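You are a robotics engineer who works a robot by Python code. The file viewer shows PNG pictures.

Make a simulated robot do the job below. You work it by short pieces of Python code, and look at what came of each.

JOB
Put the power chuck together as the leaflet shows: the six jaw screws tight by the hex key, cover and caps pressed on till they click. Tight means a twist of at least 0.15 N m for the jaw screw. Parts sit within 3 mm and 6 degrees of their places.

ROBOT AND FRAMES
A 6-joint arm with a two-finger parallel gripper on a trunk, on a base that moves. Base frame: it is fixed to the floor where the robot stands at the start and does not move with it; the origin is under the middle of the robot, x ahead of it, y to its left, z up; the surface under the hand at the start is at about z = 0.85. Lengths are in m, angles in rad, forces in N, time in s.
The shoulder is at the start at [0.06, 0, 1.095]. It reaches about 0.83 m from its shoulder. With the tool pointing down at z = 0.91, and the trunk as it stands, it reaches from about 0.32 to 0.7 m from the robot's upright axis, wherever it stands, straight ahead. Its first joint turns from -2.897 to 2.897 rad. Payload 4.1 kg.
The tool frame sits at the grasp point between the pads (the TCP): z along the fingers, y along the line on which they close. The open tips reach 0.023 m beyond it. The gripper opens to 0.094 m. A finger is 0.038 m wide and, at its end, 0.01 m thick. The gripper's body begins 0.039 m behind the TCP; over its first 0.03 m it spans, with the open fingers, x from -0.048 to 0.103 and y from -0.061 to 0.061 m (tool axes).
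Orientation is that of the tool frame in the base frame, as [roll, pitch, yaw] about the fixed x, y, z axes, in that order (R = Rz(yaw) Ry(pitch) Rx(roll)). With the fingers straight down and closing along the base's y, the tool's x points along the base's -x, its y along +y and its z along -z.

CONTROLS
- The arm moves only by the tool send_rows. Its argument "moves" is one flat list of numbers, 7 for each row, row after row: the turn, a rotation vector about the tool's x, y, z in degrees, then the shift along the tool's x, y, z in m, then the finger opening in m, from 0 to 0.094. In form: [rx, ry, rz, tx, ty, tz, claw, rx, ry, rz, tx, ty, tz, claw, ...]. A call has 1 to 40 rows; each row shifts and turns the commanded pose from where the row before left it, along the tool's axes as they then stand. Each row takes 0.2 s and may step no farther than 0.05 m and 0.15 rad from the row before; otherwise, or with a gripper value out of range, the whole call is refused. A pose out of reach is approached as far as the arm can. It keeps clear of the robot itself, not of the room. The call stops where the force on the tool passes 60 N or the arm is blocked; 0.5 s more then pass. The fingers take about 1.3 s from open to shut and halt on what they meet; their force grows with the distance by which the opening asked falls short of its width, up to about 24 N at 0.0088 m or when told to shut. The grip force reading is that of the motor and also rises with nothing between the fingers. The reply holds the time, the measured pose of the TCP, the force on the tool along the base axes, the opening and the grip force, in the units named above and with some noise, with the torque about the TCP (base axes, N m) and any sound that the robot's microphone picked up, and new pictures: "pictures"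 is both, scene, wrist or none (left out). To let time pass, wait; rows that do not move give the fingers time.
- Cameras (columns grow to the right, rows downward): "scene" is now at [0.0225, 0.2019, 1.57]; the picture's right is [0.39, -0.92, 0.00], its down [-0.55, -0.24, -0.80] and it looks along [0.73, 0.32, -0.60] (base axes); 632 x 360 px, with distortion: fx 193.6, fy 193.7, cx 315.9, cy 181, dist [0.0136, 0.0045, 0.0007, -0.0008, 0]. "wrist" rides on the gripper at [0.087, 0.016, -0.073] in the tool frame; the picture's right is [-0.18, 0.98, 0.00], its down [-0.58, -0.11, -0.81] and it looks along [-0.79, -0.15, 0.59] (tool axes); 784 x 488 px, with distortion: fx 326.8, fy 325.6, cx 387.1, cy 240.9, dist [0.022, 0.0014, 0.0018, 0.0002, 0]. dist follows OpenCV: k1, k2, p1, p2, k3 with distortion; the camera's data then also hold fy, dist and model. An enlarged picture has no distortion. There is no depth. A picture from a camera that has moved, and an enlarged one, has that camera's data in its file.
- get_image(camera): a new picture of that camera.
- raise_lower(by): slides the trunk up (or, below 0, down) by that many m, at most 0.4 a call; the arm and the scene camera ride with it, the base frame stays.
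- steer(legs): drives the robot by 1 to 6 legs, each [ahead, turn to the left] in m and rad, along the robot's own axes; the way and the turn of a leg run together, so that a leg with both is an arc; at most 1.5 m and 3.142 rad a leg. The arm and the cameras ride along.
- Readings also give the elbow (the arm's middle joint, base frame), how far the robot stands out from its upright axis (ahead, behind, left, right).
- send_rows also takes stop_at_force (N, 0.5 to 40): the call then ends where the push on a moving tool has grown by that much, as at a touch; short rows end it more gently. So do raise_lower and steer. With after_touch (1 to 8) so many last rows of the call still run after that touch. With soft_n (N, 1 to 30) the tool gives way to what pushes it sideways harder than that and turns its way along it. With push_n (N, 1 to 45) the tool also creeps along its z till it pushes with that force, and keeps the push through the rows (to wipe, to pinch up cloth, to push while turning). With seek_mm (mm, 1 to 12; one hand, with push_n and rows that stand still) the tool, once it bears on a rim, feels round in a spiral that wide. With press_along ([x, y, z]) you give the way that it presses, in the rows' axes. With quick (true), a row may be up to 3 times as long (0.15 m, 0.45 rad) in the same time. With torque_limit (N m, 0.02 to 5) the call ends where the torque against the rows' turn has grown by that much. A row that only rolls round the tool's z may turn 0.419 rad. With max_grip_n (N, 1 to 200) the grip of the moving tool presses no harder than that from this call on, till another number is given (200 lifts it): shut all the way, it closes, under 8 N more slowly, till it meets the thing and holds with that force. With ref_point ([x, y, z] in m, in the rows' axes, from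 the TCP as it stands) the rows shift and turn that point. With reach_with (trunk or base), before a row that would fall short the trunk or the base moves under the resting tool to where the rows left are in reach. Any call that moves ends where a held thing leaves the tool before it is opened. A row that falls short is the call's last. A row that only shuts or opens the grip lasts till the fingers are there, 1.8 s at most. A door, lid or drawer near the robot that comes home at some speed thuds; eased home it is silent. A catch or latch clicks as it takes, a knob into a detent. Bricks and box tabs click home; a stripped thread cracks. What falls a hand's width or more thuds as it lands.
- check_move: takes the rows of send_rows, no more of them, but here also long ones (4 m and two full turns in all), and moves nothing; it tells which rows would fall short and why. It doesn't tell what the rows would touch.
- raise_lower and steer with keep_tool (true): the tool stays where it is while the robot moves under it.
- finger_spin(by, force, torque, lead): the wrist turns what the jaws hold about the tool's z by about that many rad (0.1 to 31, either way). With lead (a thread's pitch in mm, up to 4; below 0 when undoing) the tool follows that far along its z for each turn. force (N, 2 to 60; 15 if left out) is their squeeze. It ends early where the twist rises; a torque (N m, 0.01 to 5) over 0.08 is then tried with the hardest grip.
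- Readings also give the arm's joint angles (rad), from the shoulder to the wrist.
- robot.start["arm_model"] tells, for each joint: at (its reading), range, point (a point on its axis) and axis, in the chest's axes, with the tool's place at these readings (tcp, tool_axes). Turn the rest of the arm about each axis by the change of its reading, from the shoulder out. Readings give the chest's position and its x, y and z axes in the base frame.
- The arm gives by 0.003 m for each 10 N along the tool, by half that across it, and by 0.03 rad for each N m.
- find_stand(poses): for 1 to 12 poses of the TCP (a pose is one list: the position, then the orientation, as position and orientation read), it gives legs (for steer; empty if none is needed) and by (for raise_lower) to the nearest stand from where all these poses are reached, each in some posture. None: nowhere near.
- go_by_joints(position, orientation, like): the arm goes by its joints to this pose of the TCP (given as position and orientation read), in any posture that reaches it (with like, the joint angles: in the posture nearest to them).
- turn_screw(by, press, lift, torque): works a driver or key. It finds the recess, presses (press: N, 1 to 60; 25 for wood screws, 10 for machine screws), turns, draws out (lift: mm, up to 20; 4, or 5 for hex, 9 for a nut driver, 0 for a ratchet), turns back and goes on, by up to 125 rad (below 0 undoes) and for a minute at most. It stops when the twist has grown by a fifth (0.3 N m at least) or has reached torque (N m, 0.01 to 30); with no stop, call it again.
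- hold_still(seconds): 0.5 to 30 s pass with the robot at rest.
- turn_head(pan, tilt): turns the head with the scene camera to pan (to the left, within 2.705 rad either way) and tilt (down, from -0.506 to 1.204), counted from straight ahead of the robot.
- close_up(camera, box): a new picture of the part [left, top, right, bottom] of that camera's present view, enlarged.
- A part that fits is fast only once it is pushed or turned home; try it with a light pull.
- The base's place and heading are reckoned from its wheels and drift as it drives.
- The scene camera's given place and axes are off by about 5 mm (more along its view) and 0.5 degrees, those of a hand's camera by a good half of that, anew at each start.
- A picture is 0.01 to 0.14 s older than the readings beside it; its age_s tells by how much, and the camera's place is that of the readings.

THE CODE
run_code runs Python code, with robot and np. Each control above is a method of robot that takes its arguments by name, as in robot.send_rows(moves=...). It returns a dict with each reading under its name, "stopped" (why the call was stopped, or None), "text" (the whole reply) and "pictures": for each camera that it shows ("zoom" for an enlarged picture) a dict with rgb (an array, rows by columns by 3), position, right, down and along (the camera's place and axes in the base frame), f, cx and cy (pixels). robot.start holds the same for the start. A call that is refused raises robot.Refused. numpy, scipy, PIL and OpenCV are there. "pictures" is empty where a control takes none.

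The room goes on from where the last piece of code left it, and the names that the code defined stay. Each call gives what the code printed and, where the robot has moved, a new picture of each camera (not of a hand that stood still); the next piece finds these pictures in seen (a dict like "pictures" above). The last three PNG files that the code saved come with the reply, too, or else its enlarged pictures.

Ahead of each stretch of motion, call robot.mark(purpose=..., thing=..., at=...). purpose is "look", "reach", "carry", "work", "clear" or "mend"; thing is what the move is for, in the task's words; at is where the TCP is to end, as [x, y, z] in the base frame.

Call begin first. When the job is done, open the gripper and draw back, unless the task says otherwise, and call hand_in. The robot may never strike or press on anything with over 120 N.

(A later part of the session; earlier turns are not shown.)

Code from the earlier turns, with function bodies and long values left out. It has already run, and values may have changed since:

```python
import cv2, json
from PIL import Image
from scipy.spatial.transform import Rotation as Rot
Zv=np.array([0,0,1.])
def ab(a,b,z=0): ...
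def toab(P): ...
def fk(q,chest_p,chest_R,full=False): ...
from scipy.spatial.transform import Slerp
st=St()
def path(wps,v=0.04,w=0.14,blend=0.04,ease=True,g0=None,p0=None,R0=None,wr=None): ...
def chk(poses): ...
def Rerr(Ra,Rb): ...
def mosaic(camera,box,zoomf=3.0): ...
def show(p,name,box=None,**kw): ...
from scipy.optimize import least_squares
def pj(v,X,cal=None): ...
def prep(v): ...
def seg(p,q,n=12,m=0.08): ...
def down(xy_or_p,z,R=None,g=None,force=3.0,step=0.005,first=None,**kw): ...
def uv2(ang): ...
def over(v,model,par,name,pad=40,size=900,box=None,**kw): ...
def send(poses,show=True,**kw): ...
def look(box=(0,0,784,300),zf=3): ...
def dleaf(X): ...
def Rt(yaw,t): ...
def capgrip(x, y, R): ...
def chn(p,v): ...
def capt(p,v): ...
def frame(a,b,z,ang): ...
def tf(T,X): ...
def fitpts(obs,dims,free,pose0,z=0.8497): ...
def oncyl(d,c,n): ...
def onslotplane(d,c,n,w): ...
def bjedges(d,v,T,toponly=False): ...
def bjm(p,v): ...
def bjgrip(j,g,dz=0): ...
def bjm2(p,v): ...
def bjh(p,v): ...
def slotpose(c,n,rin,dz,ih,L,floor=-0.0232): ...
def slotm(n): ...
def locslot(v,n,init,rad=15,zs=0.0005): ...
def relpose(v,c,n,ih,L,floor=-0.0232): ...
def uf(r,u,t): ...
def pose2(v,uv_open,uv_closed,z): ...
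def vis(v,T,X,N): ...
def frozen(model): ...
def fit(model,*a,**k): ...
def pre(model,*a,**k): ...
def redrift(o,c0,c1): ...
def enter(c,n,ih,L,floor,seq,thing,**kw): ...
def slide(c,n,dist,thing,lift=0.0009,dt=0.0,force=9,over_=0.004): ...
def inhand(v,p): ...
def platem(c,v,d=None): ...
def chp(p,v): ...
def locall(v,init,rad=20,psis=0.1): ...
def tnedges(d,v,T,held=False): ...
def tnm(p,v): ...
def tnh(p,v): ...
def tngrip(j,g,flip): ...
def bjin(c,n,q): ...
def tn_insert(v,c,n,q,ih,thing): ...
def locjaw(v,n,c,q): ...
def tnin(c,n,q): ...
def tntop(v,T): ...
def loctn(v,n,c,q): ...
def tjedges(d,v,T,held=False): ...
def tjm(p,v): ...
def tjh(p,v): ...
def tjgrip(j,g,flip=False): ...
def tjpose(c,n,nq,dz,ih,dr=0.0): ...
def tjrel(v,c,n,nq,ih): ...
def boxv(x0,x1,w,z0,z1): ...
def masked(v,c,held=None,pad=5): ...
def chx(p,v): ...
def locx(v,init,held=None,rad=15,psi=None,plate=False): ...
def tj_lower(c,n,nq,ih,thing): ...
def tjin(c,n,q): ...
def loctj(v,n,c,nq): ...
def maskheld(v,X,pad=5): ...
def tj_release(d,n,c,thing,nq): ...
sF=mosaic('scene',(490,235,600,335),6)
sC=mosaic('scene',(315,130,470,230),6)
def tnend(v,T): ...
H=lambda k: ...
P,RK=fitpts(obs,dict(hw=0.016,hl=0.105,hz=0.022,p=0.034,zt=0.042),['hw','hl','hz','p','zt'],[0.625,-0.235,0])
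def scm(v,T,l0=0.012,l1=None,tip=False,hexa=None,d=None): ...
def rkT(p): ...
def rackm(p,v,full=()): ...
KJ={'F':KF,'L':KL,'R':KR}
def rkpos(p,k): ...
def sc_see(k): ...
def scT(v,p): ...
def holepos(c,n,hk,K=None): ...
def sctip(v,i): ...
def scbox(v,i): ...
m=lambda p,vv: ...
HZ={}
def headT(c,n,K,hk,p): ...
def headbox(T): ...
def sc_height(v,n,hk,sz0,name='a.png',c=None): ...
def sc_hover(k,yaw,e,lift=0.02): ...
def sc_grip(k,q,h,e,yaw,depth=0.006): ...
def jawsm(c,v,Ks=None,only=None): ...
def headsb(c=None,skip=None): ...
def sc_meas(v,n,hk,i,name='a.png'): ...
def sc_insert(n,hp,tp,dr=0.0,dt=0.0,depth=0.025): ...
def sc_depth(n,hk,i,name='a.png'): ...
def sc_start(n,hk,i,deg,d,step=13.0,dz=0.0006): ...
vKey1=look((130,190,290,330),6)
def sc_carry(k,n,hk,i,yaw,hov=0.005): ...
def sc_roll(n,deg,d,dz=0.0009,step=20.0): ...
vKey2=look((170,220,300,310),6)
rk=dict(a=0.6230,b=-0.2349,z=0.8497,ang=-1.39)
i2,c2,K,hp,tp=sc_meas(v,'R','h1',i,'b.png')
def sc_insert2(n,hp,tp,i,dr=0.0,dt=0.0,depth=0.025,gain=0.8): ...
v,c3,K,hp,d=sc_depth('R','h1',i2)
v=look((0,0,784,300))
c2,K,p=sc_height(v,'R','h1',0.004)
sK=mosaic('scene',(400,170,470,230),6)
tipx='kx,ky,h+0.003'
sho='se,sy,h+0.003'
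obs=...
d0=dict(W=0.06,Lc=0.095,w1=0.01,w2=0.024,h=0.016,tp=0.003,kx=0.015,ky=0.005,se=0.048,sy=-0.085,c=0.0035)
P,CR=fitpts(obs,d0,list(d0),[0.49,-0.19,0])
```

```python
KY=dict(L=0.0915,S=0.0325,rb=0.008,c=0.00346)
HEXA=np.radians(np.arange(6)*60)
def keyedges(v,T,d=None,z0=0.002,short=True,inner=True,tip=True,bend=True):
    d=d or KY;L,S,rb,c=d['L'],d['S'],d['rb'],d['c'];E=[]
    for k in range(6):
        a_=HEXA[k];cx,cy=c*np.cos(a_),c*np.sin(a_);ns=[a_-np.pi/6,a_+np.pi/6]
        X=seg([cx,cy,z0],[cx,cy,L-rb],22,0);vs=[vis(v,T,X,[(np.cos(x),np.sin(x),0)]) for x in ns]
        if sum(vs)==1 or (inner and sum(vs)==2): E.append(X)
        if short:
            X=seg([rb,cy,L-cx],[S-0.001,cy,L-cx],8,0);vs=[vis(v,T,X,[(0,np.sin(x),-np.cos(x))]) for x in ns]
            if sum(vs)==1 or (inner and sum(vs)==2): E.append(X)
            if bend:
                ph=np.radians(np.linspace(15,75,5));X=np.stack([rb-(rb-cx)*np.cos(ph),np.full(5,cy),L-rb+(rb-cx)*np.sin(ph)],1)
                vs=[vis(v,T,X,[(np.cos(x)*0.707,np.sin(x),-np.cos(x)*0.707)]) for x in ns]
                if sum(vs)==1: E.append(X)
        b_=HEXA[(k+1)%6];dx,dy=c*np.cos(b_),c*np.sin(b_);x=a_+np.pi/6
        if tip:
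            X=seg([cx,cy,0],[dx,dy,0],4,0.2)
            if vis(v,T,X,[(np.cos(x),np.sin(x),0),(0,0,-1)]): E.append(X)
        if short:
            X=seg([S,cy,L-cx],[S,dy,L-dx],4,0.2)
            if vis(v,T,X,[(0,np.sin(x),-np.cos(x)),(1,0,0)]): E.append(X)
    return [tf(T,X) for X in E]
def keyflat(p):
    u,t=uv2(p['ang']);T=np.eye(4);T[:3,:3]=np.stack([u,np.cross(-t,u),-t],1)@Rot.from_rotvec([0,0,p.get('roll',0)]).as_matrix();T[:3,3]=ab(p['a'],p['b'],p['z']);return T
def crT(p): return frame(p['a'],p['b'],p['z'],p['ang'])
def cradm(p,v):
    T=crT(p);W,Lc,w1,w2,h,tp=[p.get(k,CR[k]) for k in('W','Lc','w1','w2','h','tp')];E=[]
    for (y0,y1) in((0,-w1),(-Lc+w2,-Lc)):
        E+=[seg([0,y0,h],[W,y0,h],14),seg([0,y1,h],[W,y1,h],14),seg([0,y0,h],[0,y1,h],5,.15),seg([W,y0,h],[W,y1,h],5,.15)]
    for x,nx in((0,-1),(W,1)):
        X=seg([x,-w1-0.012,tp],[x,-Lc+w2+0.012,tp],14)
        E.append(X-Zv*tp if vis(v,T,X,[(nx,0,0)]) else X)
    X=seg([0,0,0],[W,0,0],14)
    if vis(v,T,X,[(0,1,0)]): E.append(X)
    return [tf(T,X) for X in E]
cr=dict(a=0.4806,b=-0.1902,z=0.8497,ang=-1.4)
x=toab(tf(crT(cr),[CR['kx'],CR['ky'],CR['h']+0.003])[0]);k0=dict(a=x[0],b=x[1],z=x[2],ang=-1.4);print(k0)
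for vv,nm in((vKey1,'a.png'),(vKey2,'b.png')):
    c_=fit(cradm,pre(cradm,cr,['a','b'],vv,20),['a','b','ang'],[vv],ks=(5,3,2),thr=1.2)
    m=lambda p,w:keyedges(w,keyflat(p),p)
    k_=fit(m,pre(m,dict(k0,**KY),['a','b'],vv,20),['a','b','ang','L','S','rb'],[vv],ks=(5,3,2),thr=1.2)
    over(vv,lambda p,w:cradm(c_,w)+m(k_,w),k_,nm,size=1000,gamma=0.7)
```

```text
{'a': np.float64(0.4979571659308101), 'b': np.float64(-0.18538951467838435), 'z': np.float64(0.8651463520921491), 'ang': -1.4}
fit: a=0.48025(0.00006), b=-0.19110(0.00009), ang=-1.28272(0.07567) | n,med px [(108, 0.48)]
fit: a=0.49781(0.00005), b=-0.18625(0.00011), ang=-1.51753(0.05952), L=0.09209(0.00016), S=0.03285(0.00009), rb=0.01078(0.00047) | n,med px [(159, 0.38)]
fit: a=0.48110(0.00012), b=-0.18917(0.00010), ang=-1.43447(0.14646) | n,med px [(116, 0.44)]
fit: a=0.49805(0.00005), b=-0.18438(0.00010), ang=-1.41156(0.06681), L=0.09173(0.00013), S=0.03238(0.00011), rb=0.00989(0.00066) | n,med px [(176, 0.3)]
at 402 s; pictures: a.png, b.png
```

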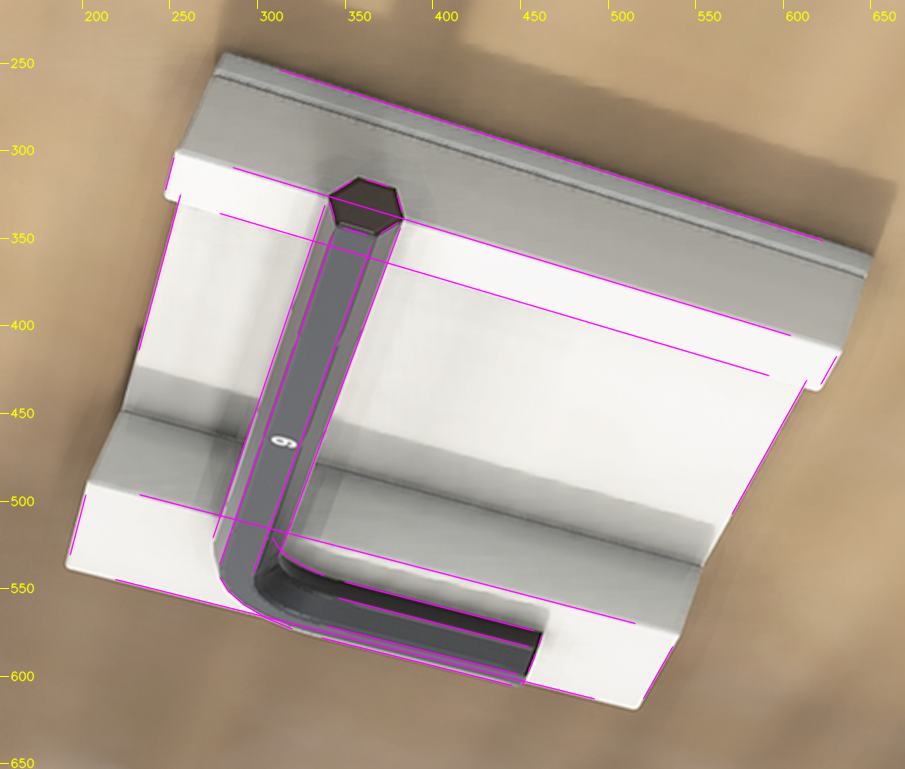

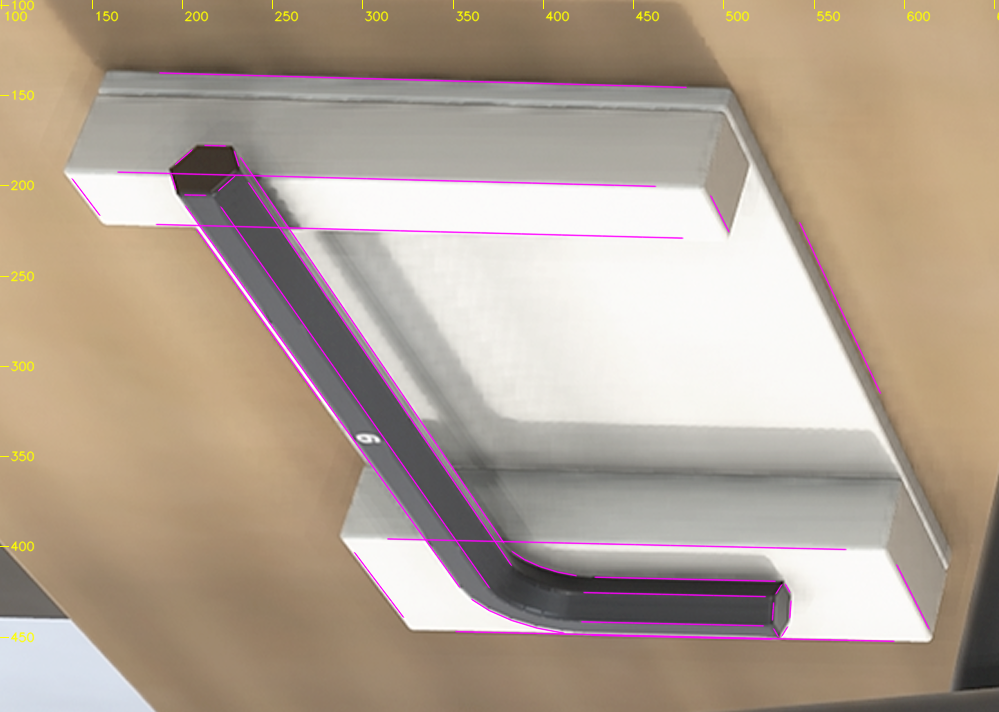

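```python
KY.update(L=0.0918,S=0.0325,rb=0.010)
k0=dict(a=0.4980,b=-0.1853,z=0.8652,ang=-1.45);KHOME=dict(k0);KT=54.0
def keypick(k,s=0.058):
    u,t=uv2(k['ang']);R=Rt(k['ang']+90,KT);return ab(k['a'],k['b'],k['z']+0.01895)-t*(s+0.0042),R
def M4(p,R):
    T=np.eye(4);T[:3,:3]=R;T[:3,3]=p;return T
pP,RP=keypick(k0);TK0=np.linalg.inv(M4(pP,RP))@keyflat(k0);print(TK0.round(4))
def holeT(q,k,z,ang): 
    T=frame(0,0,0,ang);T[:3,3]=tf(rkT(q),[0,(2.5-k)*RK['p'],z])[0];return T
TS=holeT(rk,3,0.004,-1.4)@np.linalg.inv(TK0);pS,RS_=TS[:3,3],TS[:3,:3];print(toab(pP),toab(pS),toab(RS_[:,2]),toab(RS_[:,0]))
def jpath(ps,q0=None,verbose=True):
    cp_,cR=np.array(st.r['chest position']),np.array(st.r['chest axes']).T;q=np.array(st.r['joint angles'] if q0 is None else q0,float);idx=[0,1,3,4,5,6];Q=[]
    for p,R,g in ps:
        def res(x):
            qq=np.zeros(7);qq[idx]=x;pp,RR=fk(qq,cp_,cR);return np.r_[pp-p,0.2*Rot.from_matrix(RR@R.T).as_rotvec()]
        s=least_squares(res,q[idx],xtol=1e-5,ftol=1e-6);q=np.zeros(7);q[idx]=s.x;Q.append(q)
    Q=np.array(Q)
    if verbose: print('q min',Q.min(0).round(2),'max',Q.max(0).round(2),'max step',abs(np.diff(Q,axis=0)).max(0).round(2),'end',Q[-1].round(2))
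    return Q
BOX=np.array([[x,y,z] for x in(-0.048,0.103) for y in(-0.061,0.061) for z in(-0.039,-0.069)]);FING=np.array([[x,y,0.023] for x in(-0.019,0.019) for y in(-0.022,0.022)])
def lowz(ps): return np.array([[(p+BOX@R.T)[:,2].min(),(p+FING@R.T)[:,2].min(),toab(p-R[:,2]*0.177)[1]] for p,R,g in ps])
p0=st.p.copy();hov=pP+Zv*0.016
sl=Slerp([0,1],Rot.from_matrix([st.R,RP]))
wps=[(p0+Zv*0.022,st.R,0.019),(ab(0.60,-0.15,1.005),sl(0.55).as_matrix(),0.026),(hov+Zv*0.04,RP,0.026),(hov,RP,0.026)]
ps1=path(wps,v=0.042,blend=0.06);Q1=jpath(ps1);print(np.c_[[toab(p) for p,R,g in ps1],lowz(ps1)].round(3));chk(ps1)
ps2=path([(pP+Zv*0.04,RP,0),(pS+Zv*0.075,RS_,0),(pS,RS_,0)],p0=pP,R0=RP,g0=0,v=0.042,blend=0.04);Q2=jpath(ps2,Q1[-1]);print(np.c_[[toab(p) for p,R,g in ps2],lowz(ps2)].round(3));print(Q2.round(2))
```

```text
[[ 0.      0.809  -0.5878  0.0212]
 [ 1.     -0.      0.      0.    ]
 [ 0.     -0.5878 -0.809   0.0615]
 [ 0.      0.      0.      1.    ]]
[ 0.4964 -0.2475  0.8841] [ 0.623  -0.234   0.9159] [-0.0144 -0.5876 -0.809 ] [ 0.0198  0.8088 -0.5878]
q min [-0.02  0.44  0.    1.8  -0.01  0.7   0.22] max [1.   0.97 0.   2.07 0.61 1.28 1.87] max step [0.14 0.11 0.   0.09 0.19 0.11 0.31] end [1.   0.97 0.   1.8  0.51 1.26 0.22]
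[[ 0.698 -0.015  1.012  1.049  0.988 -0.013]
 [ 0.676 -0.044  1.012  1.045  0.987 -0.064]
 [ 0.653 -0.076  1.01   1.036  0.983 -0.118]
 [ 0.63  -0.108  1.008  1.027  0.979 -0.17 ]
 [ 0.606 -0.139  1.002  1.013  0.973 -0.22 ]
 [ 0.581 -0.167  0.992  0.996  0.962 -0.265]
 [ 0.555 -0.192  0.977  0.975  0.947 -0.306]
 [ 0.529 -0.217  0.961  0.952  0.931 -0.345]
 [ 0.504 -0.241  0.943  0.929  0.914 -0.381]
 [ 0.496 -0.247  0.916  0.9    0.887 -0.391]
 [ 0.496 -0.247  0.9    0.884  0.871 -0.391]]
every row is in reach
q min [ 0.28  0.48  0.    1.81 -1.32  0.48  0.23] max [1.   0.95 0.   2.13 0.51 1.27 2.54] max step [0.07 0.09 0.   0.05 0.28 0.12 0.32] end [ 0.28  0.74  0.    2.05 -1.32  0.63  2.54]
[[ 0.496 -0.247  0.906  0.89   0.877 -0.391]
 [ 0.502 -0.247  0.927  0.916  0.898 -0.382]
 [ 0.513 -0.246  0.933  0.929  0.903 -0.365]
 [ 0.523 -0.245  0.938  0.943  0.909 -0.346]
 [ 0.534 -0.243  0.944  0.957  0.915 -0.324]
 [ 0.545 -0.242  0.95   0.97   0.922 -0.302]
 [ 0.555 -0.241  0.955  0.983  0.929 -0.278]
 [ 0.566 -0.24   0.961  0.996  0.936 -0.254]
 [ 0.577 -0.239  0.966  1.     0.942 -0.23 ]
 [ 0.587 -0.238  0.972  0.991  0.946 -0.205]
 [ 0.598 -0.237  0.978  0.983  0.95  -0.181]
 [ 0.609 -0.235  0.983  0.974  0.954 -0.159]
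 [ 0.618 -0.234  0.985  0.961  0.955 -0.137]
 [ 0.623 -0.234  0.964  0.935  0.935 -0.13 ]
 [ 0.623 -0.234  0.932  0.903  0.902 -0.13 ]
 [ 0.623 -0.234  0.916  0.887  0.886 -0.13 ]]
[[ 1.    0.95  0.    1.81  0.51  1.27  0.23]
 [ 0.98  0.86  0.    1.86  0.5   1.23  0.26]
 [ 0.93  0.78  0.    1.91  0.49  1.11  0.3 ]
 [ 0.88  0.72  0.    1.96  0.47  1.    0.36]
 [ 0.83  0.65  0.    2.01  0.43  0.88  0.44]
 [ 0.77  0.6   0.    2.04  0.37  0.77  0.54]
 [ 0.7   0.55  0.    2.08  0.27  0.66  0.68]
 [ 0.64  0.52  0.    2.1   0.12  0.57  0.87]
 [ 0.57  0.49  0.    2.12 -0.09  0.51  1.12]
 [ 0.5   0.48  0.    2.13 -0.37  0.48  1.43]
 [ 0.43  0.48  0.    2.13 -0.65  0.5   1.75]
 [ 0.36  0.49  0.    2.12 -0.89  0.56  2.02]
 [ 0.3   0.52  0.    2.11 -1.08  0.65  2.24]
 [ 0.28  0.6   0.    2.09 -1.19  0.66  2.38]
 [ 0.28  0.69  0.    2.07 -1.28  0.64  2.49]
 [ 0.28  0.74  0.    2.05 -1.32  0.63  2.54]]
at 402 s; pictures: scene, wrist
```

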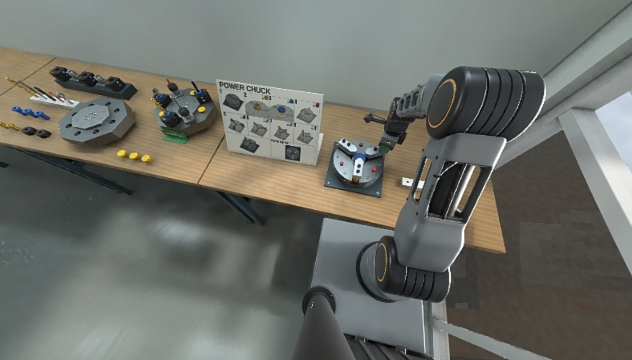

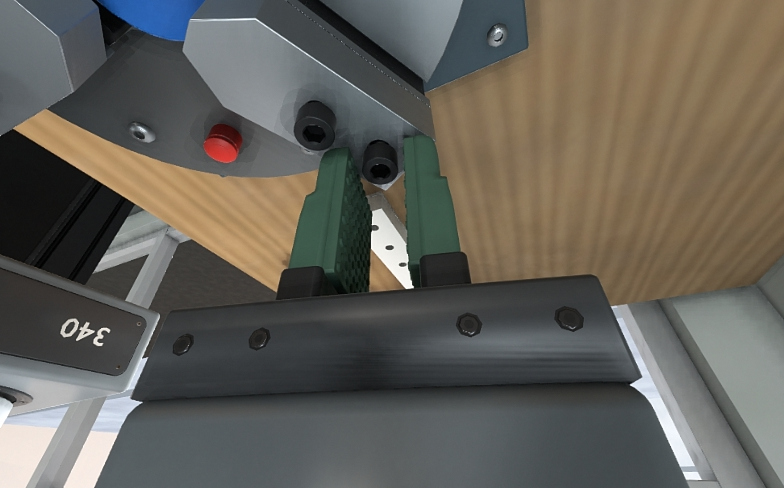

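```python
s=mosaic('scene',(440,20,632,300),3)
show(s,'a.png',size=1000,gamma=0.8)
L=[pj(s,seg(ab(0.435,-0.49,0.85),ab(1.04,-0.49,0.85),20,0)),pj(s,seg(ab(1.04,-0.52,0.85),ab(1.04,-0.52,1.3),20,0)),pj(s,seg(ab(1.04,-0.45,0.85),ab(1.04,-0.45,1.3),20,0))]
show(s,'a.png',size=1000,gamma=0.8,lines=L)
```

```text
at 402 s; pictures: a.png
```

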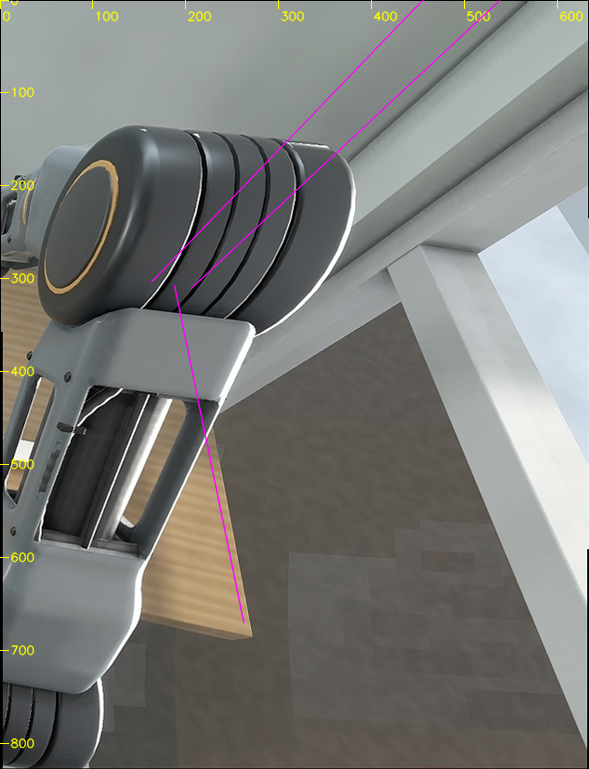

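```python
up=[(p0+Zv*0.009,st.R,0.018)]
ps1=up+path(wps,p0=up[0][0],R0=st.R,g0=0.018,v=0.042,blend=0.06)
robot.mark(purpose='reach',thing='hex key',at=[float(x) for x in hov])
r=send(ps1);print(r['joint angles'],(toab(st.mp-hov)*1e3).round(1),Rerr(RP,st.mR))
v=look((130,0,650,330))
c_=fit(cradm,pre(cradm,cr,['a','b'],v,25),['a','b','z','ang'],[v],ks=(5,3,2),thr=1.2)
m=lambda p,w:keyedges(w,keyflat(p))
k_=fit(m,pre(m,dict(k0,z=c_['z']+0.01545),['a','b'],v,25),['a','b','ang'],[v],ks=(5,3,2),thr=1.2)
over(v,lambda p,w:cradm(c_,w)+m(k_,w),k_,'a.png',size=1000,gamma=0.7)
```

```text
t 404.5 ab [ 0.4973 -0.2485  0.8986] F [0.4 0.3 0. ] T [ 0.    0.05 -0.01] w 0.0261 gf 0.1 |  
[1.0, 0.974, 0.0, 1.792, 0.508, 1.265, 0.216] [ 0.8 -1.  -1.5] [ 0.288  -0.1512  0.2498]
fit: a=0.48233(0.00006), b=-0.18965(0.00007), z=0.85035(0.00012), ang=-1.43107(0.06791) | n,med px [(73, 0.14)]
fit: a=0.49958(0.00004), b=-0.18495(0.00005), ang=-1.29816(0.05193) | n,med px [(111, 0.33)]
at 405 s; pictures: scene, wrist, c.png, a.png
```

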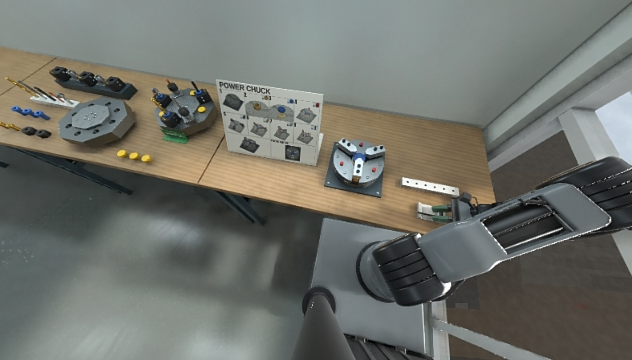

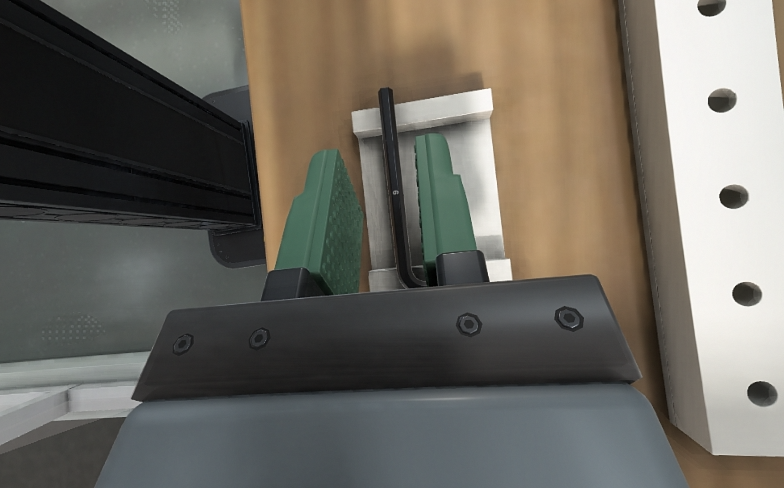

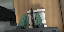

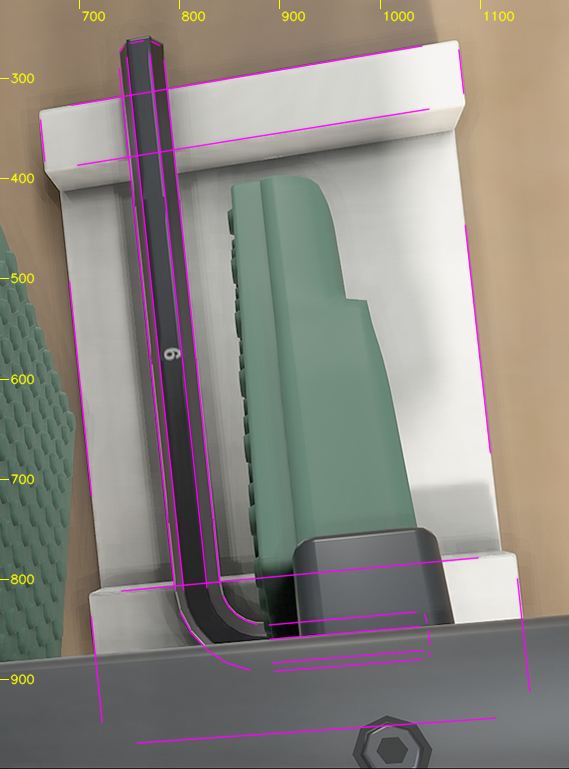

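```python
vHovKey=v;crH=dict(c_);kH=dict(k_)
pP,RP=keypick(dict(k_,ang=-1.38));print(toab(pP),toab(st.p))
robot.mark(purpose='reach',thing='hex key',at=[float(x) for x in pP])
r=down(pP,pP[2],RP,0.022,force=3,step=0.006)
if not r['stopped']:
    r=send([(pP,RP,0.022),(pP,RP,0.0)])
v=look((130,0,650,330))
c_=fit(cradm,pre(cradm,c_,['a','b'],v,25),['a','b','z','ang'],[v],ks=(5,3,2),thr=1.2)
k_=fit(m,pre(m,dict(k_,z=c_['z']+0.01545,roll=0),['a','b'],v,25),['a','b','ang'],[v],ks=(5,3,2),thr=1.2)
over(v,lambda p,w:cradm(c_,w)+m(k_,w),k_,'a.png',size=1000,gamma=0.7)
TK=np.linalg.inv(M4(st.p,st.R))@keyflat(k_);print(TK.round(4))
sK=mosaic('scene',(400,180,470,230),6);show(sK,'b.png',size=1000,gamma=0.7)
```

```text
[ 0.4981 -0.2471  0.8848] [ 0.4969 -0.2477  0.8988]
t 405.7 ab [ 0.4991 -0.2479  0.8847] F [ 1.2 -0.2 -0.2] T [0. 0. 0.] w 0.0221 gf 0.0 |  
t 406.6 ab [ 0.4991 -0.2479  0.8847] F [-0.3  0.4  1. ] T [ 0.   -0.01 -0.02] w 0.0062 gf 23.8 |  ['mean force: [-0.18, 0.12, 0.36]']
fit: a=0.48182(0.00005), b=-0.19029(0.00006), z=0.85023(0.00011), ang=-1.44583(0.07127) | n,med px [(59, 0.27)]
fit: a=0.50024(0.00004), b=-0.18509(0.00005), ang=-1.68755(0.07842) | n,med px [(68, 0.68)]
[[ 0.0035  0.8088 -0.5881  0.0215]
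 [ 1.     -0.0049 -0.0007 -0.0001]
 [-0.0034 -0.5881 -0.8088  0.0619]
 [ 0.      0.      0.      1.    ]]
at 407 s; pictures: scene, wrist, c.png, a.png, b.png
```

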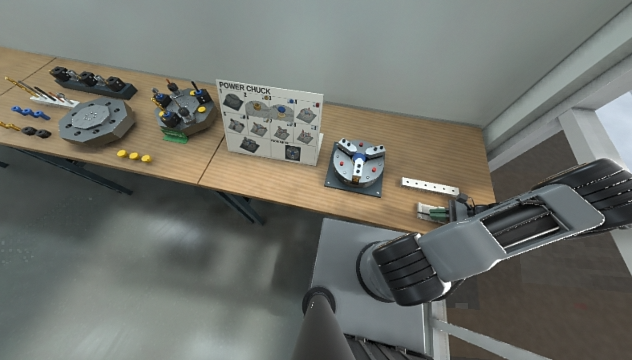

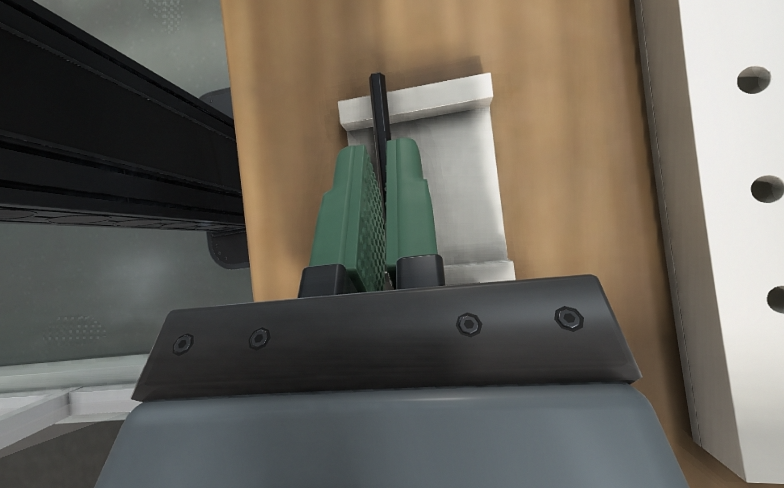

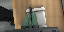

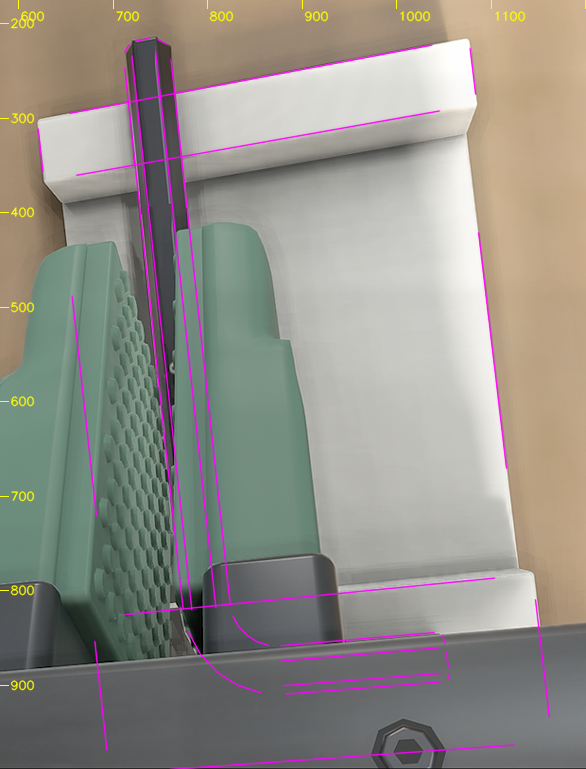

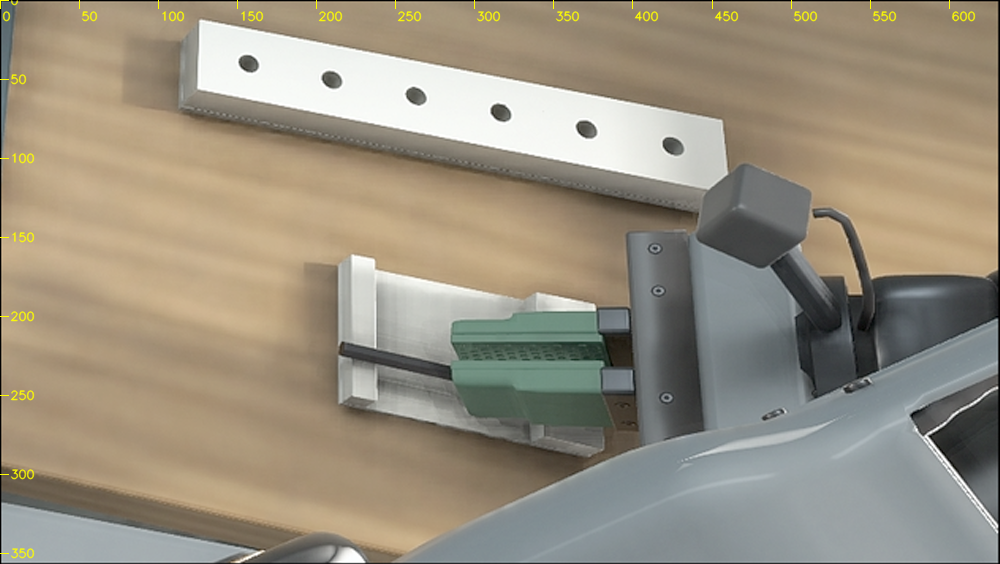

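```python
TK=TK0.copy();TK[:3,3]=[0.0215,0,0.0619];PICK=(st.p.copy(),st.R.copy(),dict(c_))
KH=3
Th=holeT(rk,KH,0.022+0.006,-1.4)@np.linalg.inv(TK);ph,Rh=Th[:3,3],Th[:3,:3]
ps=path([(st.p+Zv*0.035,st.R,0),(ph+Zv*0.025,Rh,0),(ph,Rh,0)],v=0.04,w=0.125,blend=0.03)
print(np.c_[[toab(tf(M4(p,R)@TK,[0,0,0])[0]) for p,R,g in ps],lowz(ps)].round(3));chk(ps)
robot.mark(purpose='carry',thing='hex key',at=[float(x) for x in ph])
r=send(ps);print(r['joint angles'])
v=look((130,0,650,300))
def keyh(v,p,T0=None):
    T=(TK if T0 is None else T0).copy();piv=np.array([0,0,p.get('pv',0.058)]);M=np.eye(4);M[:3,:3]=Rot.from_rotvec([p.get('kx',0),p.get('ky',0),p.get('kr',0)]).as_matrix();M[:3,3]=piv-M[:3,:3]@piv+[p.get('dx',0),p.get('dy',0),p.get('dz',0)]
    return M4(v['tp'],v['tR'])@T@M
mr=lambda p,vv:rackm(p,vv,[])
q=fit(mr,pre(mr,rk,['a','b'],v,25),['a','b','z','ang'],[v],ks=(5,3,2),thr=1.2,prior={'ang':(rk['ang'],0.1)})
mk=lambda p,vv:keyedges(vv,keyh(vv,p),short=False)
over(v,lambda p,w:mr(q,w)+mk({},w),q,'a.png',size=1100,gamma=0.7,box=[300,0,1300,800])
sK=mosaic('scene',(390,150,470,210),6);show(sK,'b.png',size=1000,gamma=0.7)
```

```text
[[ 0.5   -0.185  0.886  0.889  0.876 -0.391]
 [ 0.506 -0.186  0.898  0.91   0.892 -0.382]
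 [ 0.516 -0.188  0.895  0.921  0.895 -0.367]
 [ 0.525 -0.191  0.891  0.932  0.899 -0.349]
 [ 0.534 -0.195  0.889  0.943  0.903 -0.331]
 [ 0.543 -0.199  0.887  0.953  0.907 -0.311]
 [ 0.553 -0.205  0.885  0.964  0.912 -0.29 ]
 [ 0.562 -0.21   0.885  0.974  0.917 -0.268]
 [ 0.571 -0.216  0.885  0.983  0.922 -0.246]
 [ 0.58  -0.222  0.886  0.98   0.925 -0.224]
 [ 0.589 -0.229  0.888  0.971  0.927 -0.202]
 [ 0.599 -0.236  0.891  0.961  0.929 -0.181]
 [ 0.608 -0.242  0.895  0.951  0.931 -0.16 ]
 [ 0.617 -0.249  0.899  0.942  0.934 -0.141]
 [ 0.623 -0.253  0.893  0.926  0.926 -0.13 ]
 [ 0.623 -0.253  0.878  0.911  0.911 -0.13 ]]
every row is in reach
t 410.3 ab [ 0.6234 -0.2331  0.942 ] F [0.9 0.9 0.4] T [-0.02 -0.    0.01] w 0.0061 gf 24.1 |  
[0.278, 0.665, 0.0, 2.073, -1.253, 0.644, 2.454]
fit: a=0.62265(0.00004), b=-0.23497(0.00017), z=0.84987(0.00009), ang=-1.27384(0.03974) | n,med px [(100, 0.34)]
at 410 s; pictures: scene, wrist, c.png, a.png, b.png
```

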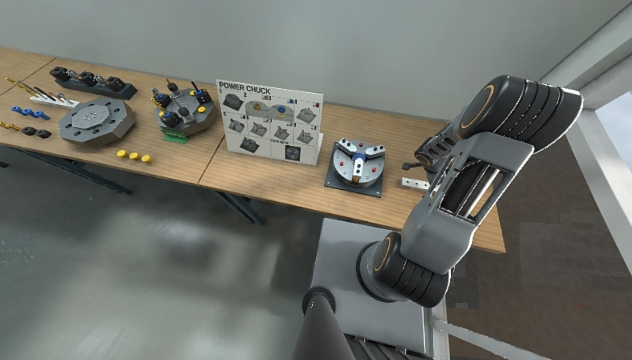

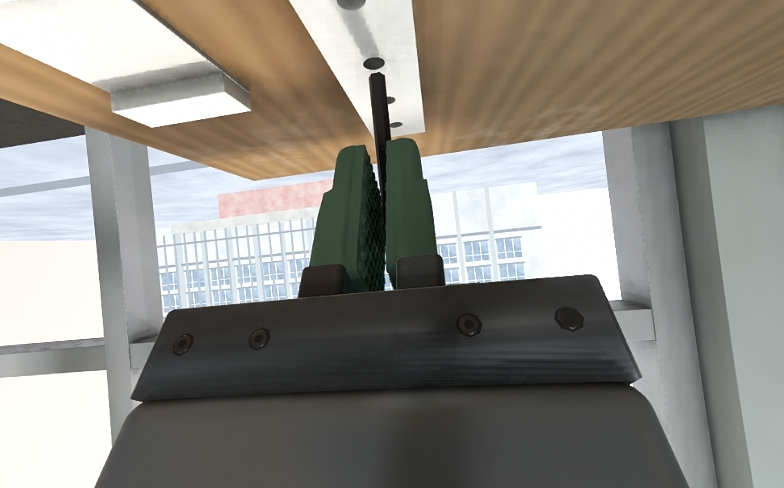

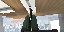

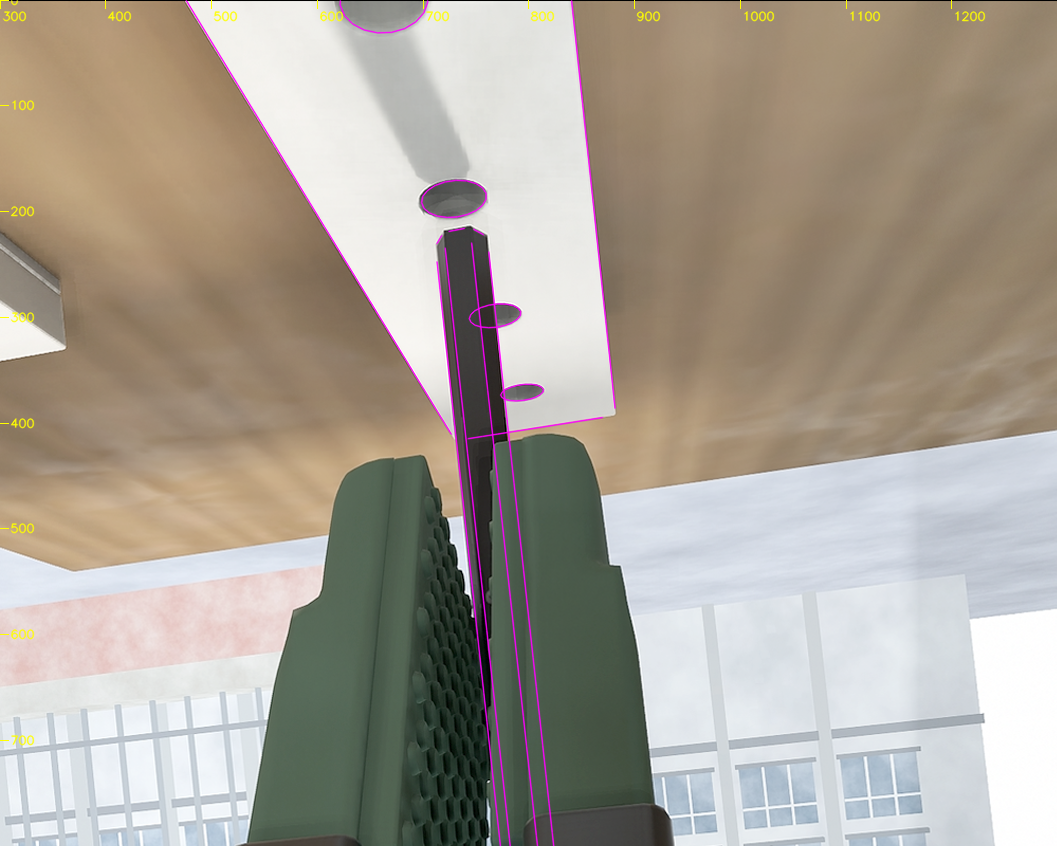

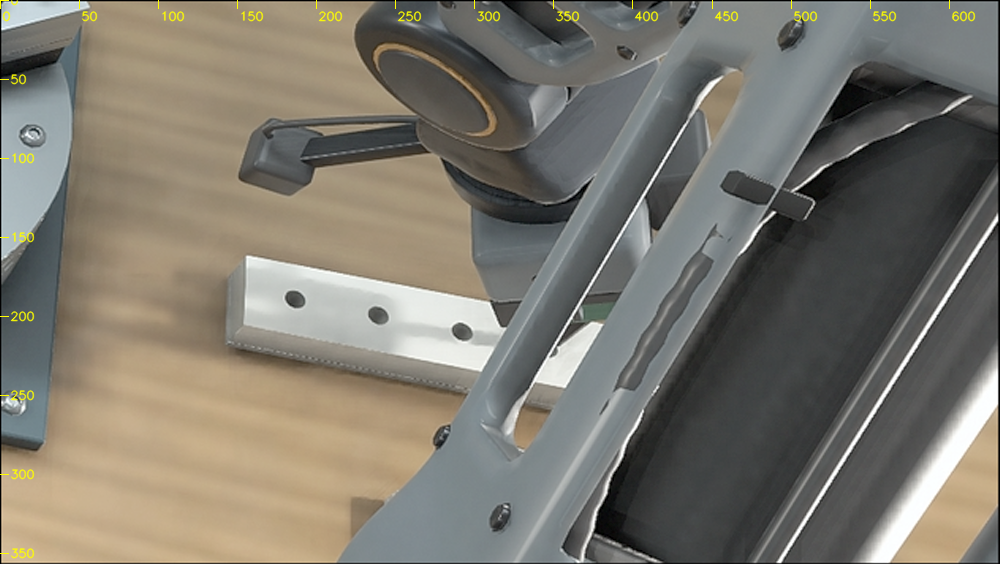

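```python
kp=fit(mk,dict(dx=0,dz=0,ky=0),['dx','dz'],[v],ks=(3,2),thr=1.2)
Tk=keyh(v,kp);tip=Tk[:3,3];hp=holeT(q,KH,0.022,0)[:3,3];print('tip-hole ab mm',(toab(tip-hp)*1e3).round(2),'axis',toab(Tk[:3,2]))
TK=np.linalg.inv(M4(st.p,st.R))@Tk
d=hp-tip;h=-d[2];d[2]=0;p0=st.p+d*0.85
zs=[(h+0.0012)/2,0.0012,-0.002,-0.0065,-0.011,-0.015,-0.018,-0.020]
ps=[(p0+Zv*(z-h),st.R,0.0) for z in zs];z0=st.p[2]-h
robot.mark(purpose='carry',thing='hex key',at=[float(x) for x in ps[-2][0]])
r=send(ps,stop_at_force=3);print('depth by readings %.1f'%((z0-st.mp[2])*1e3))
v=look((130,0,650,300))
q=fit(mr,pre(mr,q,['a','b'],v,25),['a','b','z','ang'],[v],ks=(5,3,2),thr=1.2,prior={'ang':(rk['ang'],0.1)})
Tk=keyh(v,{});print('tip-hole ab mm',(toab(Tk[:3,3]-holeT(q,KH,0.022,0)[:3,3])*1e3).round(2),'axis',toab(Tk[:3,2]))
over(v,lambda p,w:mr(q,w)+mk({},w),q,'a.png',size=1100,gamma=0.7,box=[300,0,1300,800])
```

```text
fit: dx=-0.00007(0.00004), dz=-0.00021(0.00006) | n,med px [(49, 0.65)]
tip-hole ab mm [0.43 1.07 6.06] axis [ 0.0015 -0.0012  1.    ]
t 412.6 ab [ 0.6232 -0.2333  0.9182] F [ 0.2 -0.8  0.3] T [-0.01  0.   -0.04] w 0.0061 gf 24.5 | stopped in row 8: the force on the tool changed by as much as was asked; the commanded pose now lies on the ro 
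depth by readings 16.7
fit: a=0.62359(0.00003), b=-0.23420(0.00015), z=0.85056(0.00007), ang=-1.39623(0.03204) | n,med px [(73, 0.19)]
tip-hole ab mm [ -0.56   0.26 -17.89] axis [ 0.0025 -0.0013  1.    ]
at 413 s; pictures: scene, wrist, c.png, a.png
```

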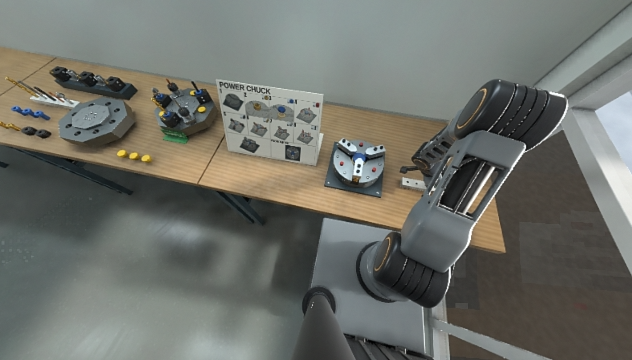

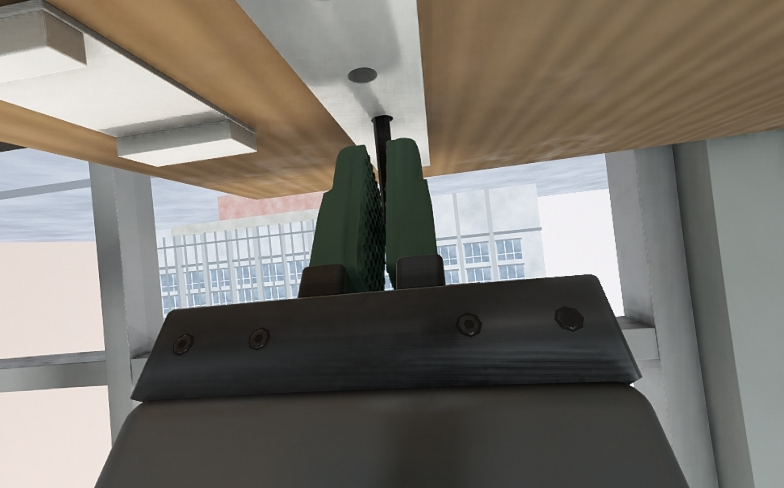

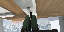

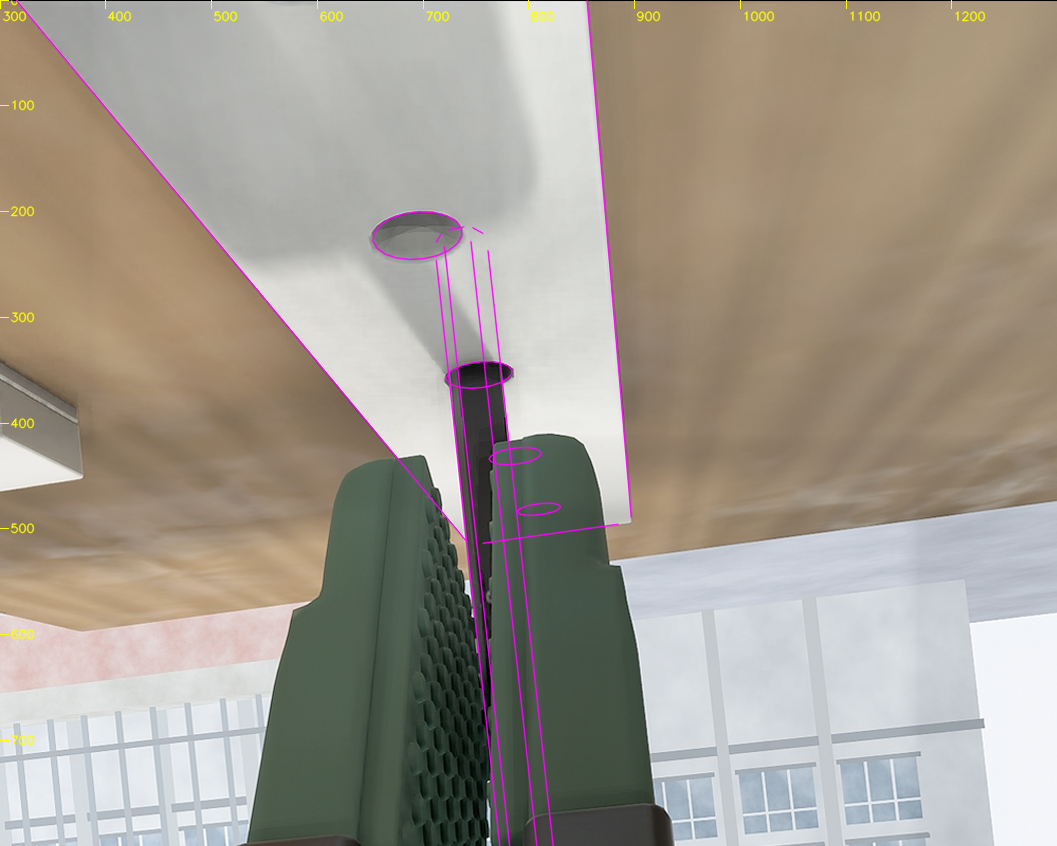

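```python
STAND=(st.p.copy(),st.R.copy(),dict(q));rk=dict(a=0.6231,b=-0.2347,z=0.8497,ang=-1.39)
def keystand(q,p):
    T=holeT(q,KH,0.004,p['ya']);T[:3,:3]=Rot.from_rotvec(ab(-p['lb'],p['la'],0)).as_matrix()@T[:3,:3];T[:3,3]+=ab(p['ta'],p['tb'],p.get('tz',0));return T
ks0=dict(ya=-1.4,la=0.085,lb=0.0,ta=-0.0008,tb=0.0)
KPTS=np.r_[seg([0,0,0],[0,0,KY['L']],30,0),seg([0,0,KY['L']],[KY['S'],0,KY['L']],10,0)]
def keydist(ps,Tk):
    X=tf(Tk,KPTS);out=[]
    for p,R,g in ps:
        Y=(X-p)@R;dd=[]
        for lo,hi in(([-0.019,g/2,-0.039],[0.019,g/2+0.014,0.023]),([-0.019,-g/2-0.014,-0.039],[0.019,-g/2,0.023]),([-0.048,-0.061,-0.1],[0.103,0.061,-0.039])):
            dd.append(np.linalg.norm(np.maximum(0,np.maximum(np.array(lo)-Y,Y-np.array(hi))),axis=1).min()-0.0035)
        out.append(min(dd))
    return np.array(out)
GZ=-0.010  # short arm's axis along the tool's z in the working grip
TW0=np.eye(4);TW0[:3,:3]=np.diag([-1.,1,-1]);TW0[:3,3]=[0,0,GZ+KY['L']]
Tg=keystand(rk,ks0)@np.linalg.inv(TW0);pg,Rg=Tg[:3,3],Tg[:3,:3];hv=pg-Rg[:,2]*0.046;print(toab(pg),toab(hv),toab(Rg[:,0]))
p0,R0=st.p.copy(),st.R.copy();sl=Slerp([0,1],Rot.from_matrix([R0,Rg]))
wps=[(p0-R0[:,2]*0.045,R0,0.026),(p0-R0[:,2]*0.05+Zv*0.03+ab(0,-0.005,0),sl(0.3).as_matrix(),0.028),(hv+Zv*0.004,sl(0.9).as_matrix(),0.03),(hv,Rg,0.03)]
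ps=path(wps,g0=0.026,v=0.03,blend=0.02);print((keydist(ps,keystand(rk,ks0))*1e3).round(1),(keydist(ps,keystand(rk,dict(ks0,la=0)))*1e3).round(1));jpath(ps);chk(ps)
robot.mark(purpose='clear',thing='hex key',at=[float(x) for x in wps[0][0]])
r=send([(p0,R0,0.026)])
v=look((130,0,650,300));show(v,'a.png',size=1000,gamma=0.7)
```

```text
[ 0.6288 -0.2527  0.9352] [ 0.6327 -0.2527  0.981 ] [-0.9961  0.0244  0.0849]
[ 4.5 10.8 17.6 23.4 27.9 29.8 26.2 22.7 19.9 18.  17.2 17.9 17.3 16.5 16.3] [ 8.5 11.  16.9 20.2 26.  28.5 25.1 21.7 18.8 16.6 15.6 16.4 15.7 15.1 15. ]
q min [ 0.22  0.46  0.    1.83 -1.27  0.45 -0.45] max [ 0.53  0.69  0.    2.15 -0.06  0.78  2.5 ] max step [0.04 0.07 0.   0.05 0.15 0.07 0.3 ] end [ 0.53  0.61  0.    1.83 -0.06  0.78 -0.45]
every row is in reach
t 413.4 ab [ 0.6232 -0.2333  0.9181] F [ 0.2 -0.2  0.3] T [ 0.01 -0.04  0.03] w 0.0261 gf 0.0 |  ['mean force: [0.17, 0.3, -0.01]']
at 413 s; pictures: scene, wrist, c.png, a.png
```

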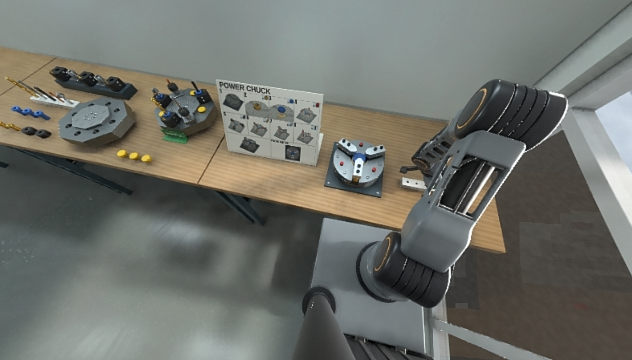

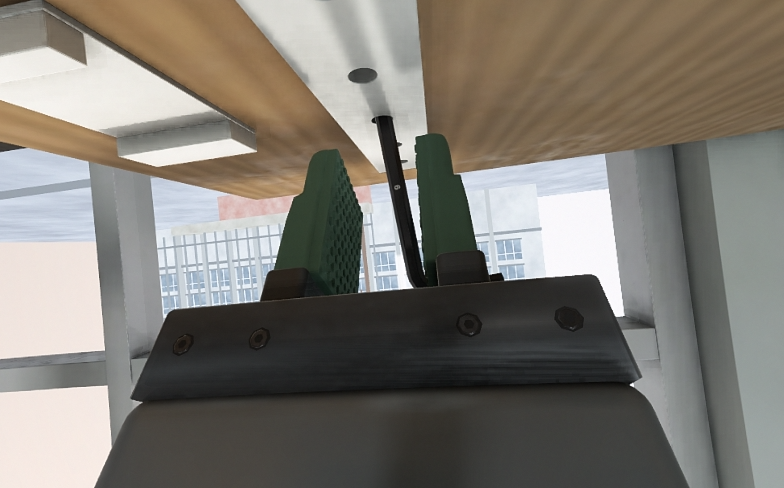

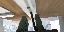

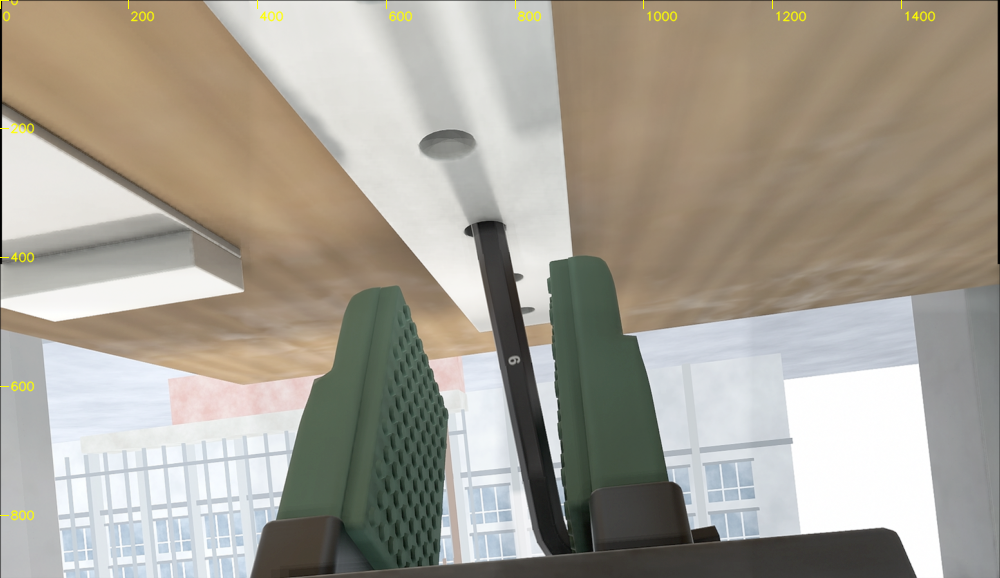

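```python
vSide=v
q=fit(mr,pre(mr,q,['a','b'],v,25),['a','b','z','ang'],[v],ks=(5,3,2),thr=1.2,prior={'ang':(rk['ang'],0.1)});qSide=q
def maskbody(v):
    prep(v);m=v['mask'].astype(np.uint8).copy();g=v['w']/2
    for X in (boxv(-0.03,0.03,0.06,-0.039,-0.07),np.array([[x,y,z] for x in(-0.02,0.02) for y in(g,g+0.016) for z in(-0.039,-0.024)]),np.array([[x,-y,z] for x in(-0.02,0.02) for y in(g,g+0.016) for z in(-0.039,-0.024)])):
        h=cv2.convexHull(np.round(pj(v,v['tp']+X@v['tR'].T)).clip(-2e4,2e4).astype(np.int32));cv2.fillConvexPoly(m,h,1);cv2.polylines(m,[h],True,1,8)
    w=dict(v);w['mask']=m>0;return w
ms=lambda p,vv:keyedges(vv,keystand(q,p),z0=0.020,tip=False,inner=False)
ks=fit(ms,ks0,['la','ta'],[maskbody(v)],ks=(10,6,3,2),thr=1.2)
over(v,lambda p,w:mr(q,w)+ms(ks,w),q,'a.png',size=1100,gamma=0.5,box=[500,250,1300,900])
```

```text
fit: a=0.62364(0.00003), b=-0.23417(0.00016), z=0.85051(0.00006), ang=-1.37629(0.03187) | n,med px [(96, 0.26)]
fit: la=0.09441(0.00141), ta=-0.00110(0.00008) | n,med px [(41, 0.24)]
at 413 s; pictures: a.png
```

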